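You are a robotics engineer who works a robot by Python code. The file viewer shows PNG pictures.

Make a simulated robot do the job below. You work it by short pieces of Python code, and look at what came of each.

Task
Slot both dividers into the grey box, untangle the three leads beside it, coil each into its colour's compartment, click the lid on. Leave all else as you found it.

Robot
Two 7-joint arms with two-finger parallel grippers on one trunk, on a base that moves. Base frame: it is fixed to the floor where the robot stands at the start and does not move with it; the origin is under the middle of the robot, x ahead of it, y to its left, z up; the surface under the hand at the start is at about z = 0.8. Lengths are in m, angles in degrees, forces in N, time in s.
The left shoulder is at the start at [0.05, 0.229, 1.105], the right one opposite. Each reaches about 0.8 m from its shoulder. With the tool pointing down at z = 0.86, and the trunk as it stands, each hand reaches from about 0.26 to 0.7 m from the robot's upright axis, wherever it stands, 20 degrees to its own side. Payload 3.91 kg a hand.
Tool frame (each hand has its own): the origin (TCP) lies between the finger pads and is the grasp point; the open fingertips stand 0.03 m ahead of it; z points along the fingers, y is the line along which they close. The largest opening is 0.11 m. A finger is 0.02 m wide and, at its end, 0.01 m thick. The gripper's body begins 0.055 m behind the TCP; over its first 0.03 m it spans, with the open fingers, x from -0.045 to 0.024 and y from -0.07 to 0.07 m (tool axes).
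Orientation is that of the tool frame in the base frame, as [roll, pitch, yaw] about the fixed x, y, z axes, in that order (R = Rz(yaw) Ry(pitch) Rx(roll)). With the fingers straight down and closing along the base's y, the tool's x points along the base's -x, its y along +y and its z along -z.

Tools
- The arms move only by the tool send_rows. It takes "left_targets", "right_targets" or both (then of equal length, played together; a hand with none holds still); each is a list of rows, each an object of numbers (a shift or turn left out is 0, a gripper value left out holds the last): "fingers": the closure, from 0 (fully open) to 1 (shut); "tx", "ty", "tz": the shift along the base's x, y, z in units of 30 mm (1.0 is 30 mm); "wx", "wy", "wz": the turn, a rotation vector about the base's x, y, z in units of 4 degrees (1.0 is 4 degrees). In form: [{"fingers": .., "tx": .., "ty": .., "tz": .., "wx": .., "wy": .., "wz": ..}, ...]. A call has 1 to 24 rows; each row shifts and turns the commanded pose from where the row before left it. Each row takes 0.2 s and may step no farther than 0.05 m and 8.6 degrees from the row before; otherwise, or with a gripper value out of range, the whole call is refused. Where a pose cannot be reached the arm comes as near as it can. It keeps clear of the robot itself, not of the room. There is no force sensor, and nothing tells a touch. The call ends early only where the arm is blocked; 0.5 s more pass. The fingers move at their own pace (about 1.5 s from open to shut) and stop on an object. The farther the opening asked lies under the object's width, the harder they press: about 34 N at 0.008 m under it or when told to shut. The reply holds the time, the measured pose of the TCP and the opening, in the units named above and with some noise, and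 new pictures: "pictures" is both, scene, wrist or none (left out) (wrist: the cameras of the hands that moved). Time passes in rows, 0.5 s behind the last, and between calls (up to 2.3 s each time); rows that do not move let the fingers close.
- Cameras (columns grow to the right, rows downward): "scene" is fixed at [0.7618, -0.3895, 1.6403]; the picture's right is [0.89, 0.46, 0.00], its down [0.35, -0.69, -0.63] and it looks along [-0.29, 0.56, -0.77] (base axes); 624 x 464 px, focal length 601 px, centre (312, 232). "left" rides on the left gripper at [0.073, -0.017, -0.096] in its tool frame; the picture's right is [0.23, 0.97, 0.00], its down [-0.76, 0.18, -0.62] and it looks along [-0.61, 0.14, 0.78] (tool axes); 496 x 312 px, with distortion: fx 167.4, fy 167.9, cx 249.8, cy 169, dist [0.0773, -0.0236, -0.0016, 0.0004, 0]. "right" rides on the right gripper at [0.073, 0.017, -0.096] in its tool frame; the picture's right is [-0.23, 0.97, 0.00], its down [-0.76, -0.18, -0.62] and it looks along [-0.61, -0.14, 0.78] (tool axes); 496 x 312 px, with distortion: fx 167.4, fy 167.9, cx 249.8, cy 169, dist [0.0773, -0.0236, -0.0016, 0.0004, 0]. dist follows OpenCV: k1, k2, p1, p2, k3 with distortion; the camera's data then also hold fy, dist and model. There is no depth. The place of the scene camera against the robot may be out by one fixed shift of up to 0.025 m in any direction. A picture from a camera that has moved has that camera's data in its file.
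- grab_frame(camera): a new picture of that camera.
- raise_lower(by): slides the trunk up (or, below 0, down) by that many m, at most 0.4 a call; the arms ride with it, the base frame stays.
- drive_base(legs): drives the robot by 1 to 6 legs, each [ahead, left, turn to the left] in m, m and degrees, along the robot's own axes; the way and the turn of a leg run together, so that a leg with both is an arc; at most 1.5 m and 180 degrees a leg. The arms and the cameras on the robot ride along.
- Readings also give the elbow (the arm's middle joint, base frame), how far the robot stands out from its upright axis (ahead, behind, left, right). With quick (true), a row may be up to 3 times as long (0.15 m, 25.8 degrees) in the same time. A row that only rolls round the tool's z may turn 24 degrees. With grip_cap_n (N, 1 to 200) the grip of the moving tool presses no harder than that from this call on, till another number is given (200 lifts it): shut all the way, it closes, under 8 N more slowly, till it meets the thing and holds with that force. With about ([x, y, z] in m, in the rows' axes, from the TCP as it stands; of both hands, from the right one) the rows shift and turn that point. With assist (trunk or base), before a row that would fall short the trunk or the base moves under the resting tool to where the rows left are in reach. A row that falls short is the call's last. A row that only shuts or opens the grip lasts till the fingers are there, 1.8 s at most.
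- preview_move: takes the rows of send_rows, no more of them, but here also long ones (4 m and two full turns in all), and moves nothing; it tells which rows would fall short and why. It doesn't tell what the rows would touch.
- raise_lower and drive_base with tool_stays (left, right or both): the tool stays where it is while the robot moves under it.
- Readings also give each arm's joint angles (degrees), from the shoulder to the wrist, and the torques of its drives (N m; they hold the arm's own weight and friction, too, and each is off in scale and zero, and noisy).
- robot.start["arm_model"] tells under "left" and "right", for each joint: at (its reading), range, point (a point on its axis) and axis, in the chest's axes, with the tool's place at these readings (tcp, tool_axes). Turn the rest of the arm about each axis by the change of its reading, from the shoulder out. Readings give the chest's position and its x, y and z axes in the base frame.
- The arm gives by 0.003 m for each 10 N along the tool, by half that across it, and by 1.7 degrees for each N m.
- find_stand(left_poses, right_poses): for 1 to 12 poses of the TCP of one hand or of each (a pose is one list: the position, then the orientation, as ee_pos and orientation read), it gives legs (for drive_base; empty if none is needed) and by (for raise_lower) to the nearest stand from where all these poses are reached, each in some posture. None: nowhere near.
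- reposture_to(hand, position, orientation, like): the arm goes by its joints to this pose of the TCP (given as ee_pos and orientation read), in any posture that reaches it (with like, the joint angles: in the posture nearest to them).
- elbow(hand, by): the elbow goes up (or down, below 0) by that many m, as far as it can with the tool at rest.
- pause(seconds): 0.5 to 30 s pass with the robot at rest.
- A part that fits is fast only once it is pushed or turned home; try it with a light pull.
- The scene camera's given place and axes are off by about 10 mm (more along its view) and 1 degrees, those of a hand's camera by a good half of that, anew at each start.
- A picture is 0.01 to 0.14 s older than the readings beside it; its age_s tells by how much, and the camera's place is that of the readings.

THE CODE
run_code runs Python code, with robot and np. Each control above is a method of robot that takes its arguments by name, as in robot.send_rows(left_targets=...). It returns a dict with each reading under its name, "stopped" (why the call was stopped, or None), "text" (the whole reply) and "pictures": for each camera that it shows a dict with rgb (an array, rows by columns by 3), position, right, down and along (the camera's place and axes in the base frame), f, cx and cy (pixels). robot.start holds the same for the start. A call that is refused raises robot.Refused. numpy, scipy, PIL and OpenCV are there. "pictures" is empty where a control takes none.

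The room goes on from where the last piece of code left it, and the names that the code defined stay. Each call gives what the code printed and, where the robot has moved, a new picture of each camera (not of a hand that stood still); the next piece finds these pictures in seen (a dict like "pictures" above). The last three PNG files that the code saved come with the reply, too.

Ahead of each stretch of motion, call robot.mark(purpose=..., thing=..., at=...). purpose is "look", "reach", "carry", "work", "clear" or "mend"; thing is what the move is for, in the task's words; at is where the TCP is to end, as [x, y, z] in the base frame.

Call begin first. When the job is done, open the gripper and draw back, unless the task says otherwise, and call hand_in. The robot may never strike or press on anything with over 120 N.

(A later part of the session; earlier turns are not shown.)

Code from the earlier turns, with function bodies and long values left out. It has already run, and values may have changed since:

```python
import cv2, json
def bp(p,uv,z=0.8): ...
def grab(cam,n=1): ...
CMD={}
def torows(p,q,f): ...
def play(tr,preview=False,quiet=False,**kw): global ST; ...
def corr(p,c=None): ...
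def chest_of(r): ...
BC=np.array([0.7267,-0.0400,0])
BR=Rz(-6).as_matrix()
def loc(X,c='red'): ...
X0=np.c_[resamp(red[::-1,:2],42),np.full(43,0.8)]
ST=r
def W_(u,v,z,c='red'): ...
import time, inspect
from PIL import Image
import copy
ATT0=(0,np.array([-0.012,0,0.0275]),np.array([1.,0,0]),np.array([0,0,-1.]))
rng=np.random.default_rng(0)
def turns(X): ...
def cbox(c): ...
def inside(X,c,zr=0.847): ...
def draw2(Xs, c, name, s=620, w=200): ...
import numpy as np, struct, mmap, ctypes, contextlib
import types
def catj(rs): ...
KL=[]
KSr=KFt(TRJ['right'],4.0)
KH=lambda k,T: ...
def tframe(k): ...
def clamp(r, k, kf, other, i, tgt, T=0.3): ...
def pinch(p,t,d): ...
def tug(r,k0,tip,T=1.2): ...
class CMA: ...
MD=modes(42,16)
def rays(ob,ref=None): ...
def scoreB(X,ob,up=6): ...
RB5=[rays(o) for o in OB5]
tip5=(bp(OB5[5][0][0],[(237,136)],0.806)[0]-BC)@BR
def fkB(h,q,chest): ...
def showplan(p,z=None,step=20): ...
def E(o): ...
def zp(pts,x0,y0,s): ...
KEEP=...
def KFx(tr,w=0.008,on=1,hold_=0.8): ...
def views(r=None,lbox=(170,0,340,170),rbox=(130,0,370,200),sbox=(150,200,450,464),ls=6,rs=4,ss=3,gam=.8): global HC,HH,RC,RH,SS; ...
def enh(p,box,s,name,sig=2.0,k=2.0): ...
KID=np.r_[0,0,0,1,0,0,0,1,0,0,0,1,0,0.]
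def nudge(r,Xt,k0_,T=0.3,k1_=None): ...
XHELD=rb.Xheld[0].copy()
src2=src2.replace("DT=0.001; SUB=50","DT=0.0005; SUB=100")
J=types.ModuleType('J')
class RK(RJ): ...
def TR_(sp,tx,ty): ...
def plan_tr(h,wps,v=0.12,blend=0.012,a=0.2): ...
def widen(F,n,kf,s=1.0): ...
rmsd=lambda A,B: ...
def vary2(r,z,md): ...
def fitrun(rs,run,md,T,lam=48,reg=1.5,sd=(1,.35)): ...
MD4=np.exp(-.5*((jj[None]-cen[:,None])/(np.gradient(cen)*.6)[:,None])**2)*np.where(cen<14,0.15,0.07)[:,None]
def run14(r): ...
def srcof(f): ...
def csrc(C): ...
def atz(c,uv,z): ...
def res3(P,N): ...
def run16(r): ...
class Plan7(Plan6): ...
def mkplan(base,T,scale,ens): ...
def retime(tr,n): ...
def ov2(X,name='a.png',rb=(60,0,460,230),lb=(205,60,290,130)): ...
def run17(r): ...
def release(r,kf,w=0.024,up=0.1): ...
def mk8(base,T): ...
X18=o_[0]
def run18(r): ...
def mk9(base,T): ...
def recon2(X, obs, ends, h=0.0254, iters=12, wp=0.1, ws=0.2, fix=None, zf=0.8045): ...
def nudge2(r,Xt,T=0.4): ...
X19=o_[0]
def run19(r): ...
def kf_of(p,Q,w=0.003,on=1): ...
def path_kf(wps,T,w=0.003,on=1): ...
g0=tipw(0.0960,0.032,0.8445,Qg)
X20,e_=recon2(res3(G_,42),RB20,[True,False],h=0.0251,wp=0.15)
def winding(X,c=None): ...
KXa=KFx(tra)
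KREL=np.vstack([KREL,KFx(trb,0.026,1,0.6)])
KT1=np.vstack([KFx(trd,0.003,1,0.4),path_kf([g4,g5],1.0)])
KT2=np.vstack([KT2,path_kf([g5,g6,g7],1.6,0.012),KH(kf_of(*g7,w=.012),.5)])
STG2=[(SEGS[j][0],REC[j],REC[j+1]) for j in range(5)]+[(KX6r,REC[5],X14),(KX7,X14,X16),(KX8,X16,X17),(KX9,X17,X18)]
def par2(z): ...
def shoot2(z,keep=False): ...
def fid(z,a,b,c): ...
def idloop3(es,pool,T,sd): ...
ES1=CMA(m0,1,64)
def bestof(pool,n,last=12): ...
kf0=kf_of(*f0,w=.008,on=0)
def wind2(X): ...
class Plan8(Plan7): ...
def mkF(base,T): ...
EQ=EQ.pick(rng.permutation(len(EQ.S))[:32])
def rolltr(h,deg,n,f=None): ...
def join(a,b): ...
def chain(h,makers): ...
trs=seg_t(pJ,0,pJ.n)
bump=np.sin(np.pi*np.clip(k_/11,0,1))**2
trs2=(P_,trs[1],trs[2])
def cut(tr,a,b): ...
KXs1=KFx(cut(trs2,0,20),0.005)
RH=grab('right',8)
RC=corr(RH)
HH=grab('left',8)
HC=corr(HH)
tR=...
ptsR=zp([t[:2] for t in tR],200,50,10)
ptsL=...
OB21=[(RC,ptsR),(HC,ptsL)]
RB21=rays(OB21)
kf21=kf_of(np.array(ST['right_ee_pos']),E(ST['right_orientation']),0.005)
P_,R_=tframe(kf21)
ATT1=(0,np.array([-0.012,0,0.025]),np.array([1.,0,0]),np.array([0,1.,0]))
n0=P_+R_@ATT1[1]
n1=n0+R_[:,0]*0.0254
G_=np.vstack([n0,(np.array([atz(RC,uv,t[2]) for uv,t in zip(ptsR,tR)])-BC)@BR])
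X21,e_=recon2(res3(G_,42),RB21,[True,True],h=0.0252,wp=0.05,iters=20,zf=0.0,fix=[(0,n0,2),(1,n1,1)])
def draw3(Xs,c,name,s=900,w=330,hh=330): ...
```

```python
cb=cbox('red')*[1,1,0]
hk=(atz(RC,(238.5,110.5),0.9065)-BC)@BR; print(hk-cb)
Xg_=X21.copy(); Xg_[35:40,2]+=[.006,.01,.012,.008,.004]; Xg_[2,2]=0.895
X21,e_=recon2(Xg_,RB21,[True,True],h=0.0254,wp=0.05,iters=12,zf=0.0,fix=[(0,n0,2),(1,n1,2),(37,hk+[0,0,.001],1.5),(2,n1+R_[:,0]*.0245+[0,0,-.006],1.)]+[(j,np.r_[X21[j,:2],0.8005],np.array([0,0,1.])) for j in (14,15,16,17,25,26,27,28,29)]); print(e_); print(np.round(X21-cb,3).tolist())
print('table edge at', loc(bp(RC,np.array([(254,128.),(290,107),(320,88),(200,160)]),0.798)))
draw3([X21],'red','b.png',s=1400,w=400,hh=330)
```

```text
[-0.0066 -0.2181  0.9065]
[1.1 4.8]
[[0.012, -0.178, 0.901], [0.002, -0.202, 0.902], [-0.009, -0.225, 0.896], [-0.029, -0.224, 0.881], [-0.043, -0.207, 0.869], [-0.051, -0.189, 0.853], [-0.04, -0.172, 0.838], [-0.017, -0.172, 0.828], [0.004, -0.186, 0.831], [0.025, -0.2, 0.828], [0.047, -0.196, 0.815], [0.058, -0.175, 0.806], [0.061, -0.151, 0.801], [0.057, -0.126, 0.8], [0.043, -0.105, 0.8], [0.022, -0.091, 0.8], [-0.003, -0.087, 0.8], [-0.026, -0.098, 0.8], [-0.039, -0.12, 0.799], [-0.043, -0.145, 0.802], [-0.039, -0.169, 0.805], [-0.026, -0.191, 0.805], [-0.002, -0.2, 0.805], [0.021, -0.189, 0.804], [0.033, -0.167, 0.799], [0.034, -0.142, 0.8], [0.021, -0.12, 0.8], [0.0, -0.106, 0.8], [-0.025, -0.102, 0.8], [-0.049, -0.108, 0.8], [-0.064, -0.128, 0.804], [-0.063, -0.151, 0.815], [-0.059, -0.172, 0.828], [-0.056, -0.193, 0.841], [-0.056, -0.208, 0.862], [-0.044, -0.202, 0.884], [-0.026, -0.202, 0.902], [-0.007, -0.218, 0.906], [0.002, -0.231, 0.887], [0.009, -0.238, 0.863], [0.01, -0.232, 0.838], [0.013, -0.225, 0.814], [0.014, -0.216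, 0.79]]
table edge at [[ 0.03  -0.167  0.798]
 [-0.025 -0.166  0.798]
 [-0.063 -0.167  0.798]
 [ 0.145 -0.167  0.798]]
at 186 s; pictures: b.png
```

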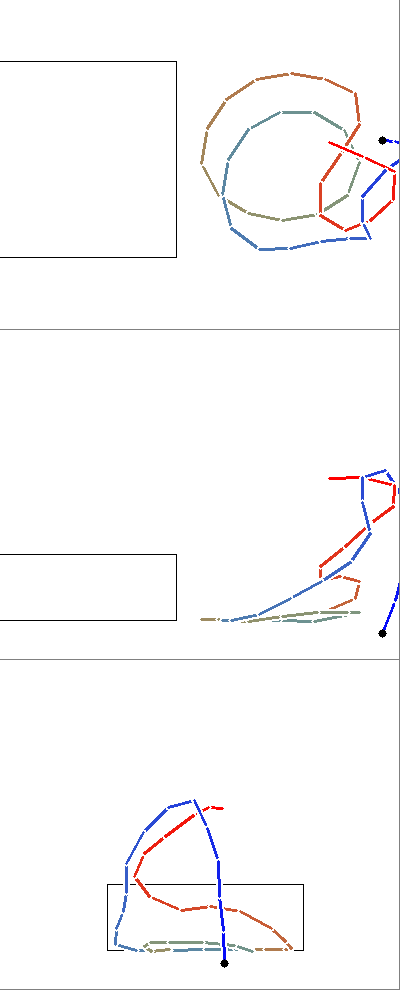

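```python
def rigid(r,ka,kb):
    Pa,Ra_=tframe(ka); Pb,Rb_=tframe(kb); M=Rb_@Ra_.T; r.n('x')[:]=(r.X-Pa)@M.T+Pb-[0,0,.8]
    for k in 'tdb': r.n(k)[:]=r.n(k)@M.T
    r.n('v')[:]=0; r.n('anc')[:]=0
X21s=X21.copy(); X21s[:,2]=np.maximum(X21s[:,2],0.8); X21s[38:,2]+=np.array([0,0.002,0.003,0.002,0]); 
ER_=EQ.pick(np.arange(32)); rigid(ER_,kf0,kf21); kf21off=kf21.copy(); kf21off[13]=0
nudge(ER_,X21s,kf21off,.4)
r_=ER_.pick(np.arange(32)); r_.run(KH(kf21,1.2)); print(rmsd(r_.X,X21s).round())
def run21(r):
    nudge(r,X21s,kf21,.1); r.run(KH(kf21,1.2)); return np.c_[rmsd(r.X,X21s),rmsd(r.X[:,[2,3,36,37,38]],X21s[[2,3,36,37,38]])],np.array([1.,.5])
G9,zg9=fitrun(ER_.pick(np.argsort(rmsd(r_.X,X21s))[[0,2,4,6,9,12]]),run21,MD4,60,reg=1.0)
Q21=E(ST['right_orientation']); p21=np.array(ST['right_ee_pos'])
r_=G9.pick(np.arange(6)); r_.run(path_kf([(p21,Q21),(p21+[0,0,.15],Q21)],2.5,.005)); r_.run(KH(kf_of(p21+[0,0,.15],Q21,.005),1.5))
draw3(list(G9.X[:2])+list(r_.X[:5]),'red','b.png',s=800,w=280,hh=300)
```

```text
[42. 46. 43. 39. 41. 47. 39. 39. 43. 41. 39. 41. 38. 44. 39. 41. 43. 40. 45. 46. 45. 44. 41. 40. 48. 46. 42. 45. 46. 41. 45. 37.]
iterations 86
35.3 [25. 47.] [0.214 0.018 0.67  0.011 0.121 0.086 1.202] -1.2
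8.9 [5. 3.] [0.785 0.018 1.142 0.009 0.192 0.124 1.533] 0.8
24.4 [15. 25.] [0.609 0.013 1.107 0.007 0.583 0.133 1.233] -2.5
23.1 [16. 21.] [0.283 0.02  1.214 0.036 0.092 0.159 1.442] 0.8
11.6 [6. 4.] [0.767 0.02  1.098 0.012 0.242 0.135 0.639] 0.3
18.1 [11.  9.] [0.724 0.012 1.091 0.007 0.244 0.203 2.001] -2.3
at 186 s; pictures: b.png
```

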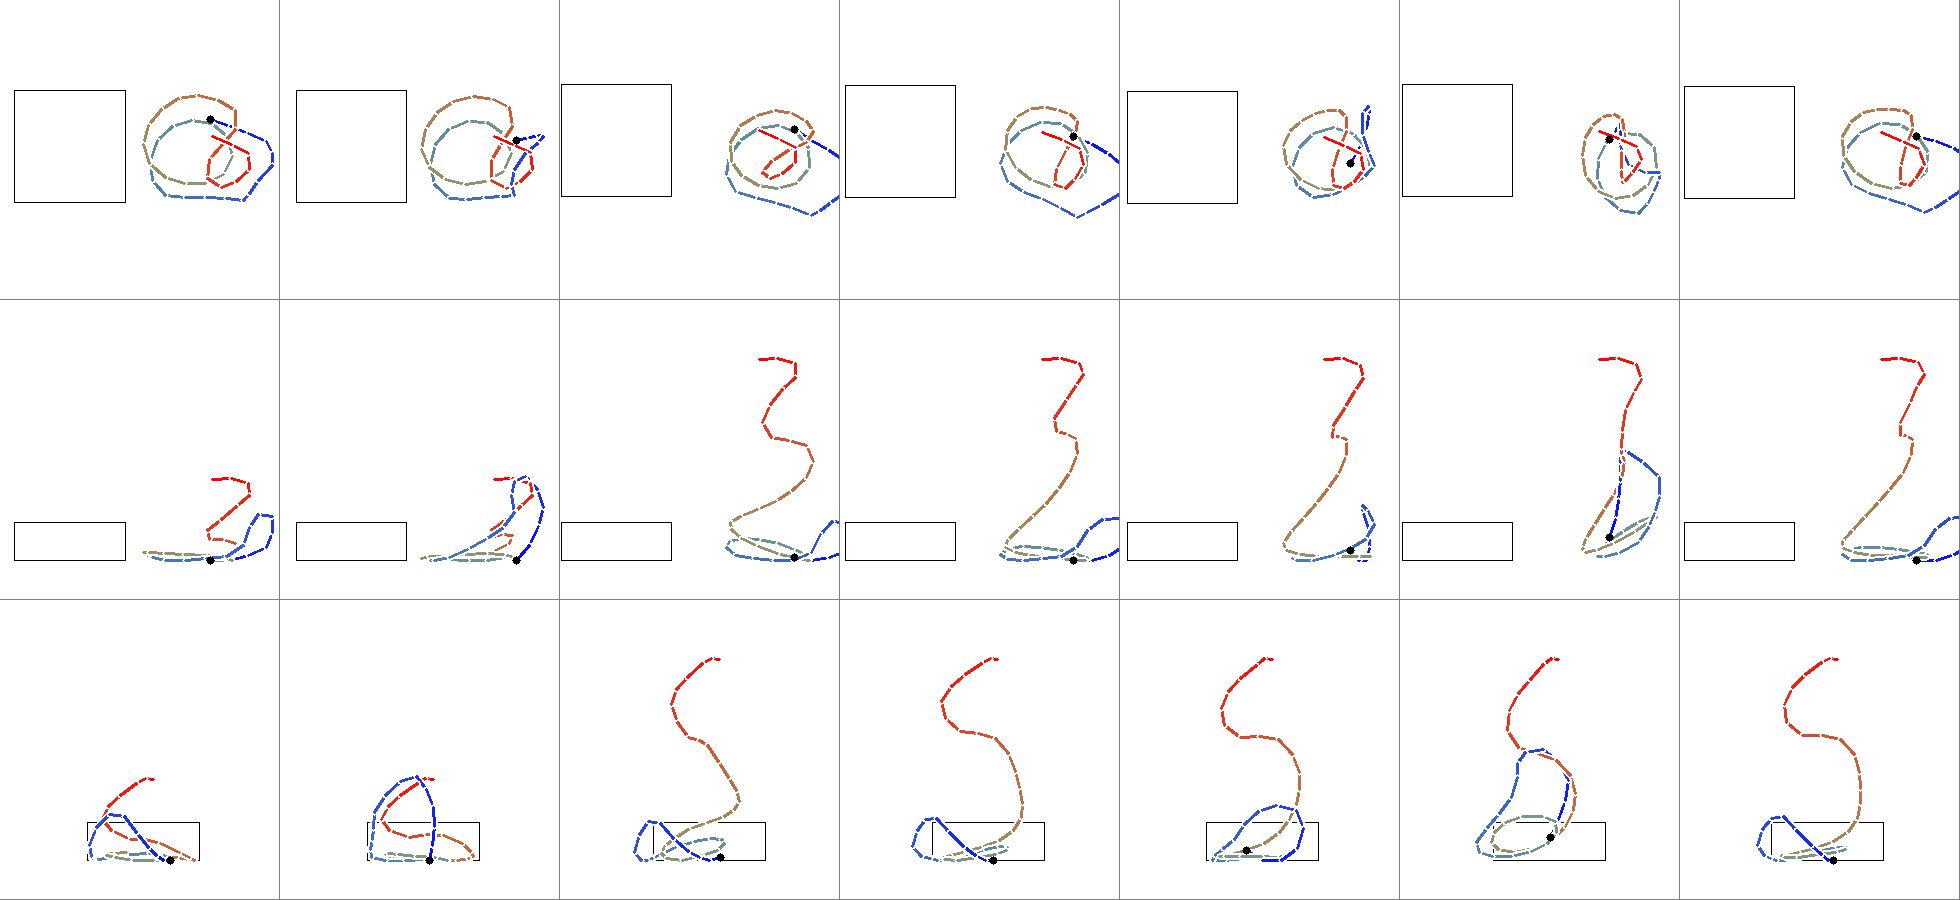

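```python
src3=src2.replace("pm1 pp1:3 sm1 sd1:3')","pm1 pp1:3 sm1 sd1:3 sa:3 sv:3 sf')")
old="fo=nn*lt(0,fn,mx(0,fn-vn*cv*.5),0)-vt*mn(cv,g.mus*fn*rs(dot(vt,vt)+1e-14)); a=fo*u; b=fo*t"
new="sa=p.sa; ft=(sa-nn*dot(sa,nn))*fn+vt*cv; fo=nn*lt(0,fn,mx(0,fn-vn*cv*.5),0)-ft*mn(1,g.mus*fn*rs(dot(ft,ft)+1e-14)); p.sf=p.sf+fn; p.sv=p.sv+vt*fn; a=fo*u; b=fo*t"
assert old in src3; src3=src3.replace(old,new)
old="                    p.F=p.F+fo-a; q.F=q.F+a; p2.F=p2.F-fo+b; q2.F=q2.F-b\n"
new=old+"        sf=p.sf; i=rc(sf+1e-4); sa=p.sa+p.sv*(i*i*g.kc*(0.12*dt)); p.sa=sa*lt(0,sf,mn(1,g.mus*rs(dot(sa,sa)+1e-14)),0.9); p.sf=0; p.sv=[0,0,0]\n"
assert old in src3; src3=src3.replace(old,new)
old="Pn=p.Pn+z*pen+[sgn(du)*mx(0,0.004-ab(du))*lo*inv,sgn(dv)*mx(0,0.004-ab(dv))*lo*inu,mx(0,inu*inv*0.0045-x[2])]"
new="ez=mx(0,inu*inv*0.0045-x[2]); ev=mx(0,x[1]+0.311); Pn=p.Pn+z*pen+[sgn(du)*mx(0,0.004-ab(du))*lo*inv,sgn(dv)*mx(0,0.004-ab(dv))*lo*inu-lt(ev,ez,ev,0),lt(ev,ez,0,ez)]"
assert old in src3; src3=src3.replace(old,new)
J2=J; J3m=types.ModuleType('J3'); exec(src3,J3m.__dict__)
def upgrade(r,Jo=J2,Jn=J3m):
    n=copy.copy(r); B=len(r.S); n.S=np.zeros((B,Jn.G0+Jn.NS*(r.N+3)),'f4'); n.S[:,:Jn.G0]=r.S[:,:Jo.G0]; n.S[:,Jn.G0:].reshape(B,-1,Jn.NS)[...,:Jo.NS]=r.S[:,Jo.G0:].reshape(B,-1,Jo.NS); return n
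ERu=upgrade(ER_); G9u=upgrade(G9); J=J3m
r_=ERu.pick(np.arange(32)); t0=time.time(); r_.run(KH(kf21,2.0)); print(time.time()-t0); nudge(r_,X21,kf21,.3); r_.run(KH(kf21,2.0)); print(rmsd(r_.X,X21).round(), r_.par[:,9].round(1))
r2=G9u.pick(np.arange(6)); nudge(r2,X21,kf21,.3); r2.run(KH(kf21,2.0)); print(rmsd(r2.X,X21).round())
draw3(list(r_.X[:4])+list(r2.X[:3]),'red','b.png',s=800,w=280,hh=300)
```

```text
0.17995166778564453
[ 16.  10.  17.  12.  11. 188.  13.  12.   7.  12.  10.  11.   8. 164. 272. 150. 186. 149.  17. 160. 164.  11.  11.   8. 239.  10. 143. 165. 171.  15. 136.   7.] [1.  1.3 1.  0.8 0.6 0.8 1.2 1.1 1.2 1.6 1.6 0.8 1.3 0.6 0.3 0.2 0.2 0.3 1.1 1.  0.5 0.9 1.3 1.7 0.6 1.1 0.3 0.4 1.5 0.7 0.5 1.2]
[ 8.  4. 10. 69.  5. 13.]
at 186 s; pictures: b.png
```

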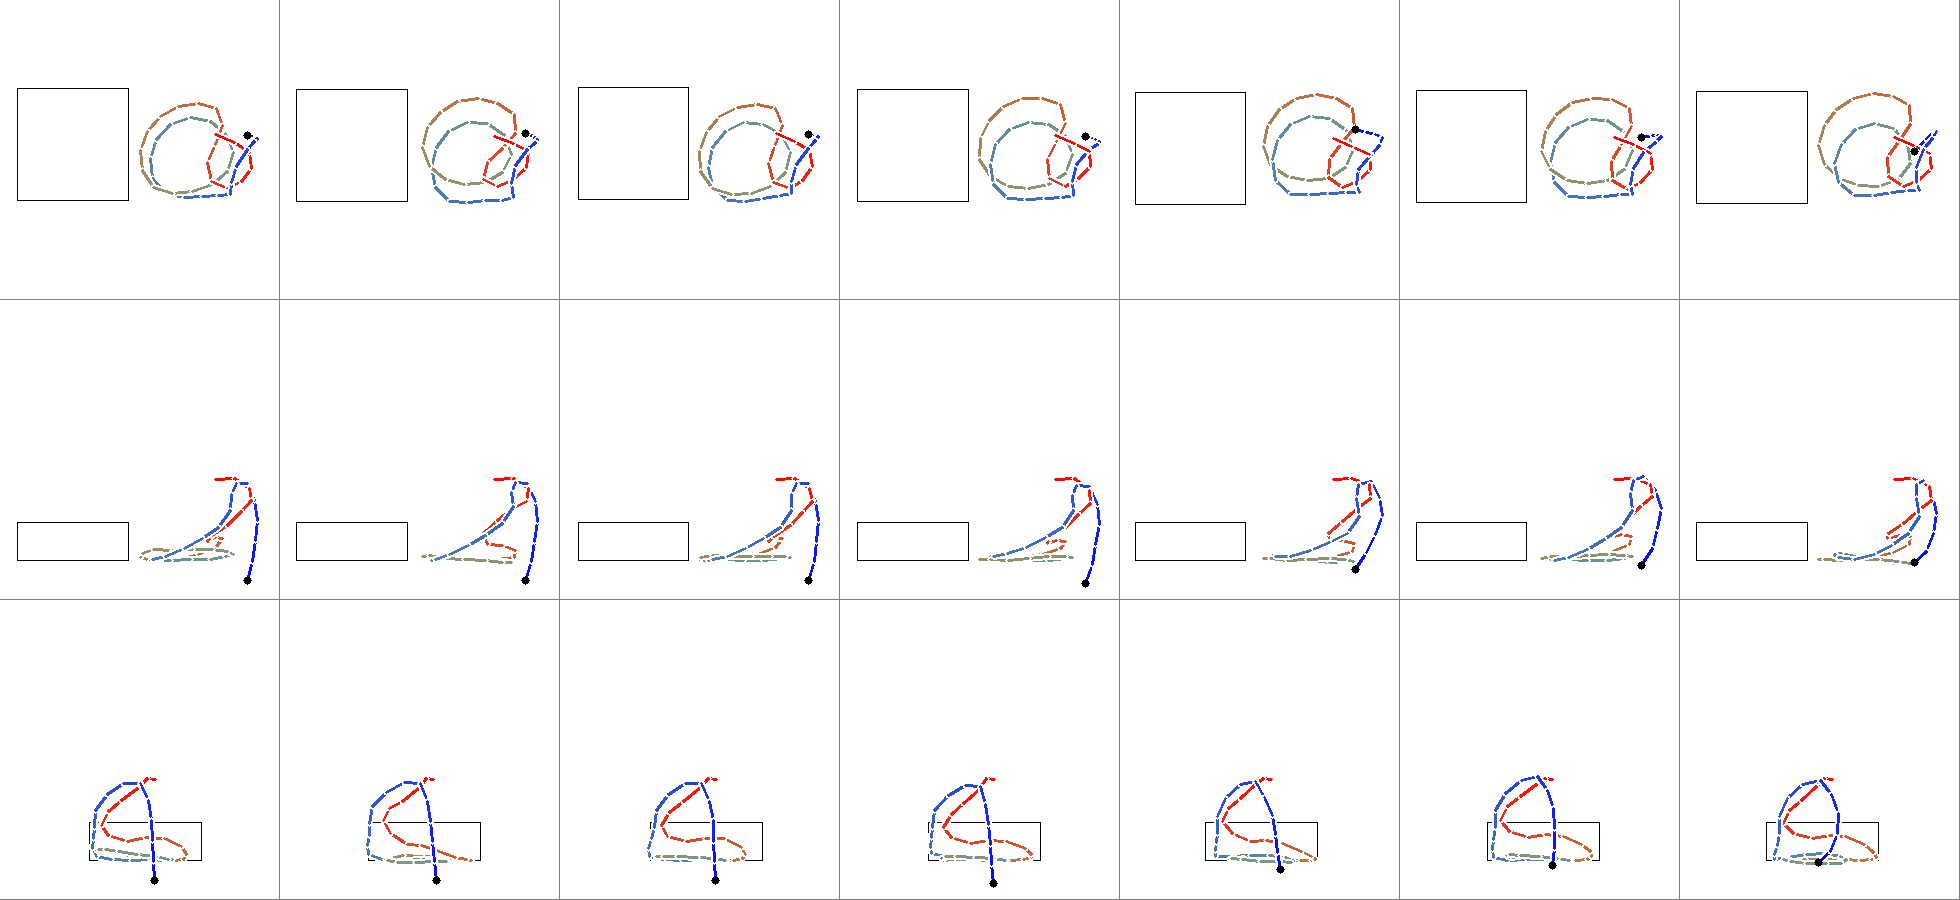

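```python
kf21k=KXs1[-1]
X20h=X20.copy(); X20h[35:38,2]+=0.002
def shoot3(z):
    r=RK((X0-BC)@BR,par2(z)).pin(0,ATT0); r.g('h')[:]=0.0254; r.n('O0')[:,:41,0]+=0.05*z[:,16:32]@MD; r.n('Oi')[:]=r.n('O0')*np.exp(.2*z[:,11])[:,None,None]
    r.n('off')[:,-2:]=(r.par[:,8]*(np.exp(.5*z[:,13])-1))[:,None]
    w=r.n('w'); w[:,:2]=0.0254+(r.par[:,7]*.15*np.exp(.5*z[:,14]))[:,None]; r.n('im')[:]=9.81/w
    lift=[];dr=[];pr=[];Xs=[]
    for j,(k,ob) in enumerate(zip(KL,RB5)):
        r.run(k)
        if j==5: tug(r,k[-1],tip5,0.8)
        lift.append(scoreB(r.X,ob))
    nudge(r,XHELD,KSr[-1],.25); r.run(KH(KSr[-1],.3))
    for K,Xa,Xb in STG2:
        nudge(r,Xa,K[0],.15); r.run(KH(K[0],.5)); dr.append(rmsd(r.X,Xa)); r.run(K); pr.append(rmsd(r.X,Xb)); Xs.append(r.X)
    nudge(r,X18,KXa[0],.15); r.run(KH(KXa[0],.5)); dr.append(rmsd(r.X,X18)); r.run(KXa); r.free(0); r.run(KREL); pr.append(rmsd(r.X,X19)); Xs.append(r.X)
    nudge2(r,X19,.6); r.run(KH(KID,.6)); dr.append(rmsd(r.X,X19)); clamp(r,0,kf_of(*g0,on=0),KID,np.full(len(z),35),pinch); r.run(KT1); r.free(0); r.run(KT2); pr.append(rmsd(r.X,X20)); Xs.append(r.X)
    nudge2(r,X20h,.4); r.run(KH(KID,.7)); dr.append(rmsd(r.X,X20h))
    clamp(r,0,kf0,KID,np.zeros(len(z),int),(np.array([-0.012,0,0.025]),np.array([1.,0,0]),None),.2); rigid(r,kf0,kf21); nudge(r,X21,kf21off,.3); r.run(KH(kf21,.9)); dr.append(np.minimum(rmsd(r.X,X21),40)); r.Xs=np.array(Xs)
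    return r,[np.nan_to_num(np.array(a).T,nan=200) for a in (lift,dr,pr)]
shoot2=shoot3
m0=ES1.m.copy(); m0[11]=1.0; m0[7]=1.0; m0[4]=-0.7; ES2=CMA(m0,.8,64); PL2=[]
idloop3(ES2,PL2,560,(.9,.45))
```

```text
61 90.6 91.87 [ 8. 13. 54. 17. 36.  8.] [ 4. 10.  9.  6.  6.  6. 12.  6. 12.  6.  6.  5. 10.] [45. 68. 23. 19. 32. 27. 28. 29. 20. 23. 19.] 
  med [ 5. 13.  9.  6.  7.  6. 13.  6. 12.  7.  6.  6. 10.] [45. 65. 23. 21. 30. 28. 30. 28. 22. 26. 22.] 
    {'EIs': 0.385, 'fb': 0.012, 'Kf': 10.5, 'GJs': 1.325, 'ft': 0.012, 'ax': 1.0, 'ky': 190.779, 'plug': 0.62, 'mu': 0.479, 'mus': 0.753, 'damp': 10.861, 'roll': 1.189, 'rollp': 2.421} [ 1.7  1.2  0.8 -1.7 -1.1] [ 0.9  0.7  0.5  1.2  0.3  1.1  0.4 -1.2 -0.2 -0.5 -0.7  0.2 -0.9 -1.6 -0.6 -0.3]
at 186 s; pictures: none, as the robot has not moved
```

```python
ES_,ZS_=bestof(PL2,12,25)
def widen2(F,n,kf,Xt,s=1.0,lim=16,free=False):
    r=widen(F,2*n,kf,s) ; r.n('off')[:,-2:]=(r.par[:,8]*rng.uniform(0,1.2,2*n))[:,None]; r.n('Oi')[:,:r.N-1,2]+=0.015*s*rng.standard_normal((2*n,1))
    (nudge2(r,Xt,.3) if free else nudge(r,Xt,kf,.3)); r.run(KH(kf,1.2)); e=rmsd(r.X,Xt); ok=np.where(e<lim)[0][:n]; print('kept',len(ok),e[ok].round()); return r.pick(ok)
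ET=catj([widen2(ES_,20,kf21,X21),widen2(catj([ERu.pick([1,3,8,10,11,12,23,31]),G9u.pick([1,4])]),12,kf21,X21,.6)]); ET=ET.pick(rng.permutation(len(ET.S)))
qR=np.array(ST['right_joint angles']); CHS=chest_of(ST); print(qR)
r_=ET.pick(np.arange(len(ET.S))); r_.run(path_kf([(p21,Q21),(p21+[0,0.03,.17],Q21)],2.5,.005)); r_.run(KH(kf_of(p21+[0,0.03,.17],Q21,.005),1.5)); print(r_.X[:,37,2].round(2),r_.X[:,:,2].min(1).round(2))
draw3(list(r_.X[:7]),'red','b.png',s=700,w=280,hh=300)
def mkH(base,T):
    p=Plan8(ET,'red','right',qR,np.array(base,float),T,np.array([.025,.025,.025,8,14,10,20]),True); p.sched=[(7,0)]; p.wi=0.3; p.keep=KEEP; p.other=None; p.wn=0.2; p.tmin=1.8; p.wtt=.5; p.wmin=2.0; p.ww=.7; p.mask=np.ones(43); p.zend=0.9; p.wtab=0.05
    x,R_,_,_=fkB('right',qR[None],CHS); p.dP=CMD['right'][0]-x[0]; return p
J3,J5,J6,J7=qR[[2,4,5,6]]
cand=[[[0.0,-0.17,1.02,J3,J5,J6,J7],[0.0,-0.08,1.08,J3,J5,J6,J7],[0.0,0.03,1.06,J3,J5,J6,J7],[0.0,0.01,0.98,J3,J5,J6,J7],[0.0,-0.01,0.92,J3,J5,J6,J7],[0.0,0.03,0.87,J3,J5,J6,J7]],
      [[0.0,-0.17,1.02,J3,J5,J6,J7-20],[0.0,-0.08,1.08,J3,J5,J6,J7-50],[-0.02,0.0,1.06,J3,J5,J6,J7-80],[0.0,0.0,0.98,J3,J5,J6,J7-90],[0.01,0.0,0.92,J3,J5,J6,J7-90],[0.0,0.03,0.86,J3,J5,J6,J7-90]]]
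PS_=[mkH(b_,9.0) for b_ in cand]
for p in PS_:
    p.opt(220,lam=64,sub=2,sd=(1.0,.35)); showplan(p); X=p.S[-1,0]; print((~inside(X,'red')).sum(1),turns(X).round(1),winding(X).round(1))
draw2(np.array([p.S[-1,0][:9] for p in PS_]),'red','a.png',s=900,w=220)
```

```text
kept 20 [ 8.  8. 11. 10.  8.  9. 10.  8. 10. 10.  8. 10.  9. 10. 10. 10. 10.  9. 10. 16.]
kept 12 [10. 12.  7.  9.  9. 11. 12. 10.  6.  7. 13.  9.]
[  87.8   41.9 -118.3   78.1   85.4  -57.6  -28. ]
[1.06 1.07 1.06 1.07 1.06 1.07 1.07 0.6  1.06 0.25 1.06 0.3  1.07 1.07 1.06 1.07 1.06 1.06 1.07 1.06 1.06 1.06 1.06 1.06 1.07 1.06 1.06 0.37 1.06 1.06 1.07 1.06] [0.86 0.89 0.87 0.91 0.88 0.9  0.9  0.48 0.87 0.13 0.9  0.18 0.87 0.87 0.89 0.91 0.9  0.9  0.89 0.89 0.89 0.88 0.88 0.9  0.9  0.88 0.9  0.26 0.88 0.89 0.92 0.9 ]
it 87 med 2.47 | mean: 2.06 arm 0.34 [ 6  0 12  2  1  0  3  0  0 41  0  0  2 14  0  7] [1.8 1.7 1.4 1.7 1.7 1.7 1.7 1.7 1.6 1.6]
0 [ 0.006 -0.189  0.924] [62.  7. -5.] [  88.   42. -118.   78.   85.  -58.  -28.]
20 [ 0.    -0.16   0.968] [ 73.   1. -14.] [  91.   35. -116.   78.   85.  -74.  -34.]
40 [ 0.003 -0.105  1.058] [ 86.   0. -26.] [ 101.   24. -117.   78.   88.  -91.  -41.]
60 [ 0.016 -0.031  1.114] [ 91.  12. -31.] [ 110.   11. -123.   78.   90.  -89.  -36.]
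80 [0.017 0.069 1.028] [ 91.  30. -23.] [ 103.   -1. -128.   80.   76.  -74.  -11.]
100 [-0.011  0.109  0.954] [82. 25. -5.] [  94.    3. -125.   82.   70.  -59.    4.]
120 [-0.003  0.04   0.966] [70. 16.  4.] [  96.   19. -123.   87.   81.  -50.   -2.]
140 [-0.017 -0.032  0.959] [69. 12.  3.] [ 102.   25. -133.   91.   90.  -45.   -9.]
160 [ 0.016 -0.05   0.906] [54.  4. -2.] [  91.   19. -131.   69.  103.  -51.  -13.]
180 [ 0.019 -0.025  0.848] [36. -6.  4.] [  76.   10. -122.   42.  115.  -61.  -15.]
clear 0.006 at 166 lim [0. 0. 0. 0. 0. 0. 0.]
[ 6  0 12  2  1  0  3  0  0 41  0  0  2 14  0  7  0 41  0  3  3  0  0  8  0  8 24 41  0  0 20  0] [ 1.8  1.7  1.4  1.7  1.7  1.7  1.7  1.7  1.6  1.6  1.6  1.6  1.8  1.6  1.7  1.2  1.7  1.6  1.7  1.7  1.7  1.7  1.6  1.6 -1.7  1.6  1.5  3.6  1.7  1.7  1.6  1.7] [ 1.2  2.2  2.1  2.2  2.2  2.2  2.2  2.2  2.2  0.8  2.2  2.2  2.4  2.2  2.2  1.1  2.3  0.8  2.2  2.2  1.2  2.2  2.2  2.2 -1.9  1.1  2.2  0.8  2.2  2.2  1.4  2.2]
it 93 med 3.17 | mean: 2.03 arm 0.36 [ 3  4  5  0  2  1  5  4  2 40  0  1  0  6  3  0] [ 2.   1.9  2.4  1.7  1.6  1.6 -0.2  1.5  1.7  2.4]
0 [ 0.006 -0.189  0.924] [62.  7. -5.] [  88.   42. -118.   78.   85.  -58.  -28.]
20 [ 0.016 -0.147  0.969] [ 67.  10. -11.] [  95.   36. -121.   82.   81.  -64.  -22.]
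40 [ 0.039 -0.086  1.034] [ 84.  17. -24.] [ 101.   22. -123.   81.   77.  -76.  -27.]
60 [ 0.043 -0.007  1.065] [112.  24. -30.] [ 102.    9. -120.   77.   73.  -84.  -47.]
80 [-0.02   0.038  1.019] [134.  31. -10.] [  99.   17. -119.   99.   61.  -71.  -47.]
100 [-0.132  0.02   0.969] [145.  12.   9.] [  97.   33. -123.  116.   68.  -52.  -59.]
120 [-0.097 -0.007  0.939] [144.   4.  16.] [  92.   37. -123.  103.   87.  -43.  -85.]
140 [0.047 0.007 0.926] [134.  16.  12.] [  81.   24. -109.   72.   84.  -47.  -88.]
160 [0.051 0.018 0.888] [133.  11.   6.] [  77.   15. -108.   58.   86.  -53.  -92.]
180 [0.008 0.016 0.861] [141.   3.   2.] [  78.   13. -116.   60.   93.  -56.  -99.]
clear 0.002 at 164 lim [0. 0. 0. 0. 0. 0. 0.]
[ 3  4  5  0  2  1  5  4  2 40  0  1  0  6  3  0  2 40  5  2  3  0  2  1  3  4 10 40  0  0  1  4] [ 2.   1.9  2.4  1.7  1.6  1.6 -0.2  1.5  1.7  2.4  1.6  1.7  1.7  2.4  1.7  1.8  1.6 -0.7  1.6  1.7  1.6  1.6  1.6  1.6  1.7  1.5  1.5  3.5  1.7  1.6  0.8  1.7] [ 0.8  2.2  1.8  1.2  2.1  2.1  0.4  2.   2.1  0.7  2.2  2.1  2.4  2.9  2.1  1.3  2.2 -0.3  2.1  2.2  1.2  2.1  2.   2.1  2.1  2.1  2.   0.8  2.3  2.2  1.7  1.1]
at 186 s; pictures: b.png, a.png
```

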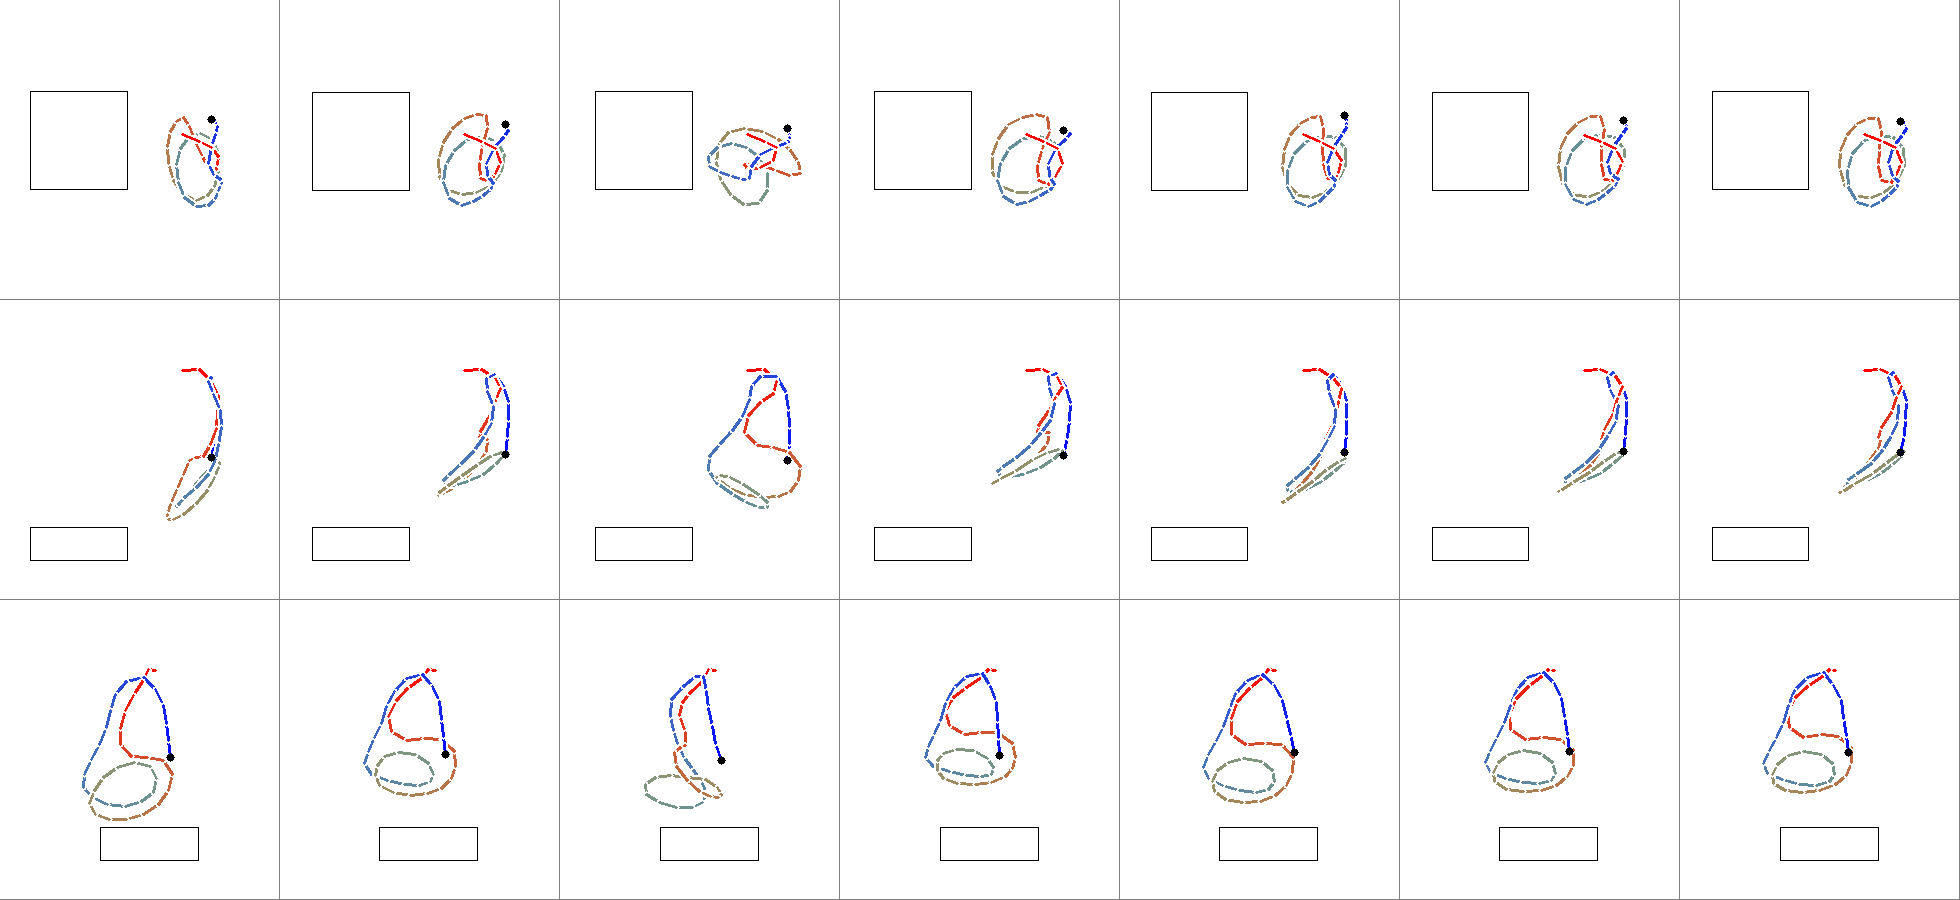

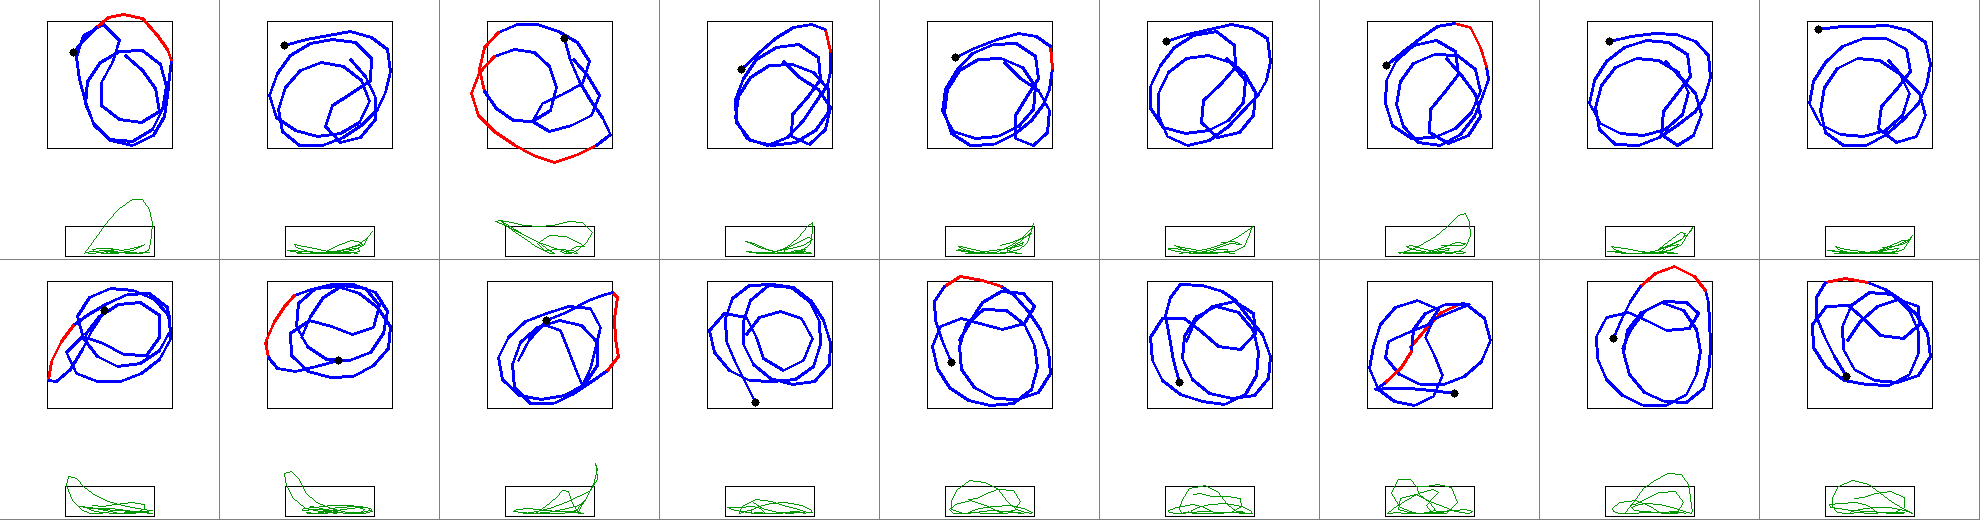

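```python
Qh=TR_(85,8,-28); ph=W_(0.012,-0.035,1.105)
wps=[(W_(0.004,-0.175,0.96),TR_(70,4,-14)),(W_(0.006,-0.15,1.07),TR_(80,5,-26)),(ph,Qh)]
trh=plan_tr('right',wps,v=0.10,blend=0.04); print(len(trh[0])-1); KXh=KFx(trh,0.005,1,1.2)
r_=ET.pick(np.arange(32)); r_.run(KXh); print(r_.X[:,37,2].round(2),r_.X[:,:,2].min(1).round(2)); L_=r_.X-cb; print(np.median(L_[:,14:30].mean(1),0).round(3))
r=robot.preview_move(right_targets=torows(*trh)); print(r['text'])
if 'every row' in r['text']:
    robot.mark(purpose='mend',thing='red lead: lift the coil back over its compartment',at=[float(a) for a in ph])
    r=play({'right':trh}); ETh=r_
    views(lbox=(180,0,330,130),rbox=(130,0,400,200),sbox=(250,330,460,464),ls=6,rs=4,ss=6)
```

```text
20
[1.08 1.09 1.08 1.09 1.09 1.09 1.09 1.08 1.08 0.54 1.09 1.09 1.1  1.09 1.08 1.09 1.09 0.34 1.09 1.08 1.08 1.09 1.08 1.08 1.09 1.08 1.09 0.23 1.09 1.09 1.1  1.08] [0.88 0.91 0.9  0.93 0.9  0.92 0.92 0.9  0.9  0.42 0.92 0.91 0.89 0.89 0.91 0.92 0.92 0.22 0.91 0.9  0.91 0.9  0.9  0.92 0.92 0.9  0.92 0.11 0.91 0.91 0.94 0.91]
[-0.027 -0.055  0.937]
every row is in reach
t 190.5 stopped None
right [0.7194, -0.2175, 1.107] [-171.6, -27.9, -97.4] open 0.0044 err mm [-0.8 -0.6  2. ] deg [ 0.1 -0.2 -0.2]
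   J [106.5, 14.6, -116.6, 77.3, 89.4, -92.1, -32.0] T [13.87, -0.59, 6.81, -4.88, -0.67, -0.33, 0.08] elb [0.504, -0.3353, 1.355]
at 191 s; pictures: scene, right, a.png, b.png
```

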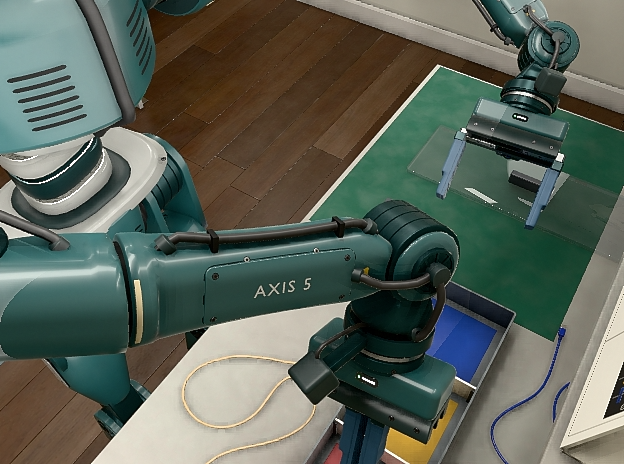

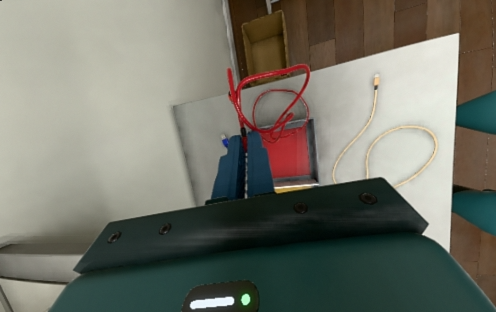

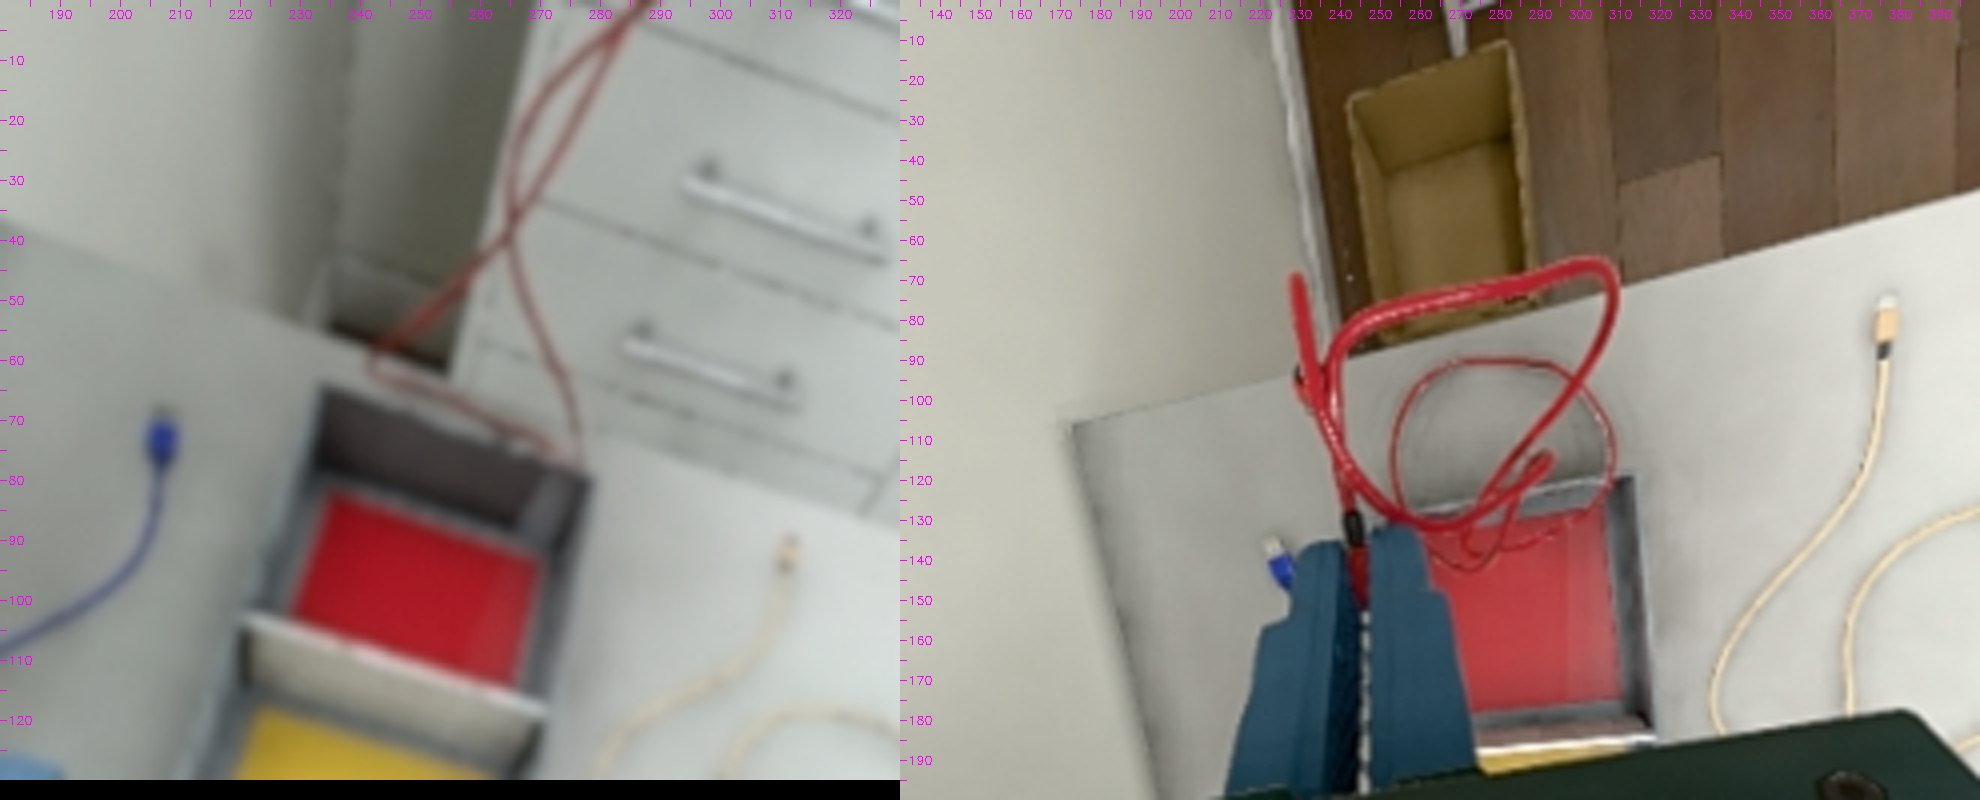

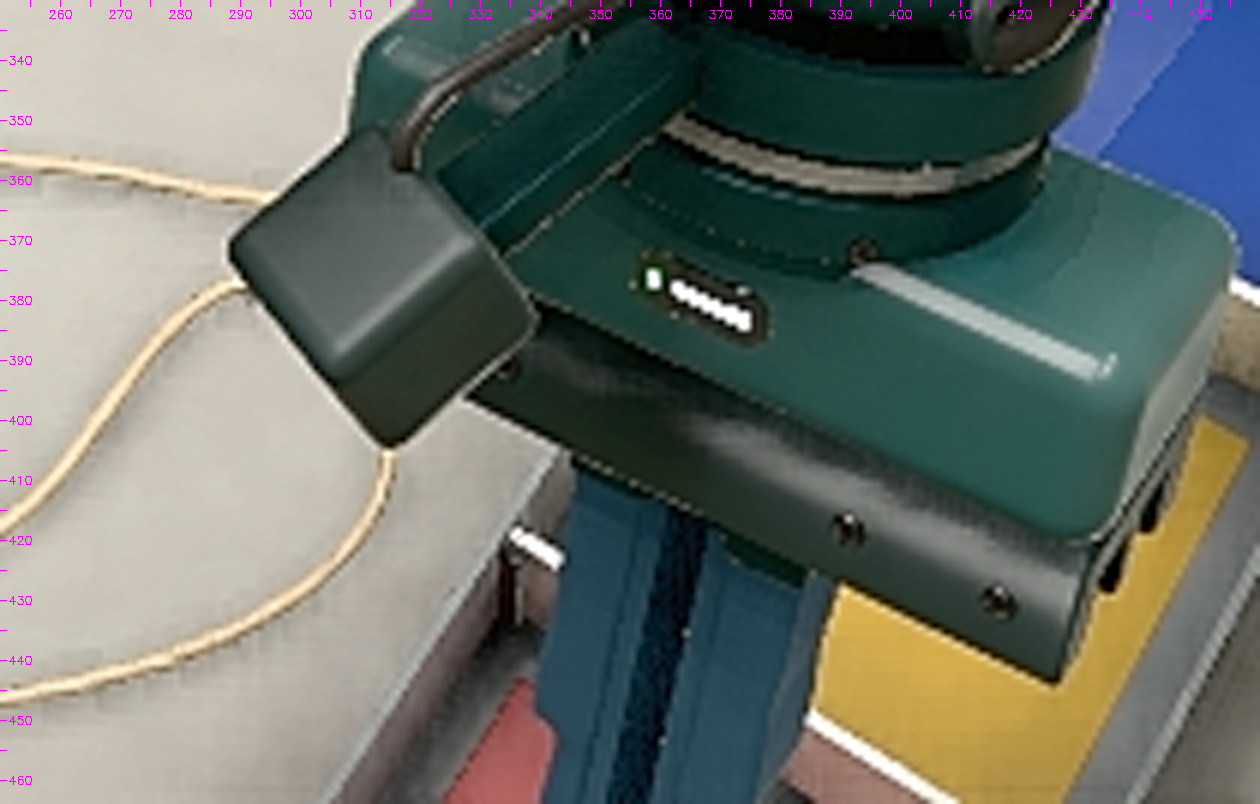

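```python
RH=grab('right',8); RC=corr(RH); HH=grab('left',8); HC=corr(HH); R22,L22=RH,HH
Image.fromarray(enh(RH,(215,55,325,155),14,None,1.2,1.0)).save('a.png')
Image.fromarray(enh(HH,(230,0,300,90),14,None,1.6,2.0)).save('b.png')
draw3(list(ETh.X[[0,2,7,8,12,13,20]]),'red','c.png',s=700,w=280,hh=300)
```

```text
at 191 s; pictures: a.png, b.png, c.png
```

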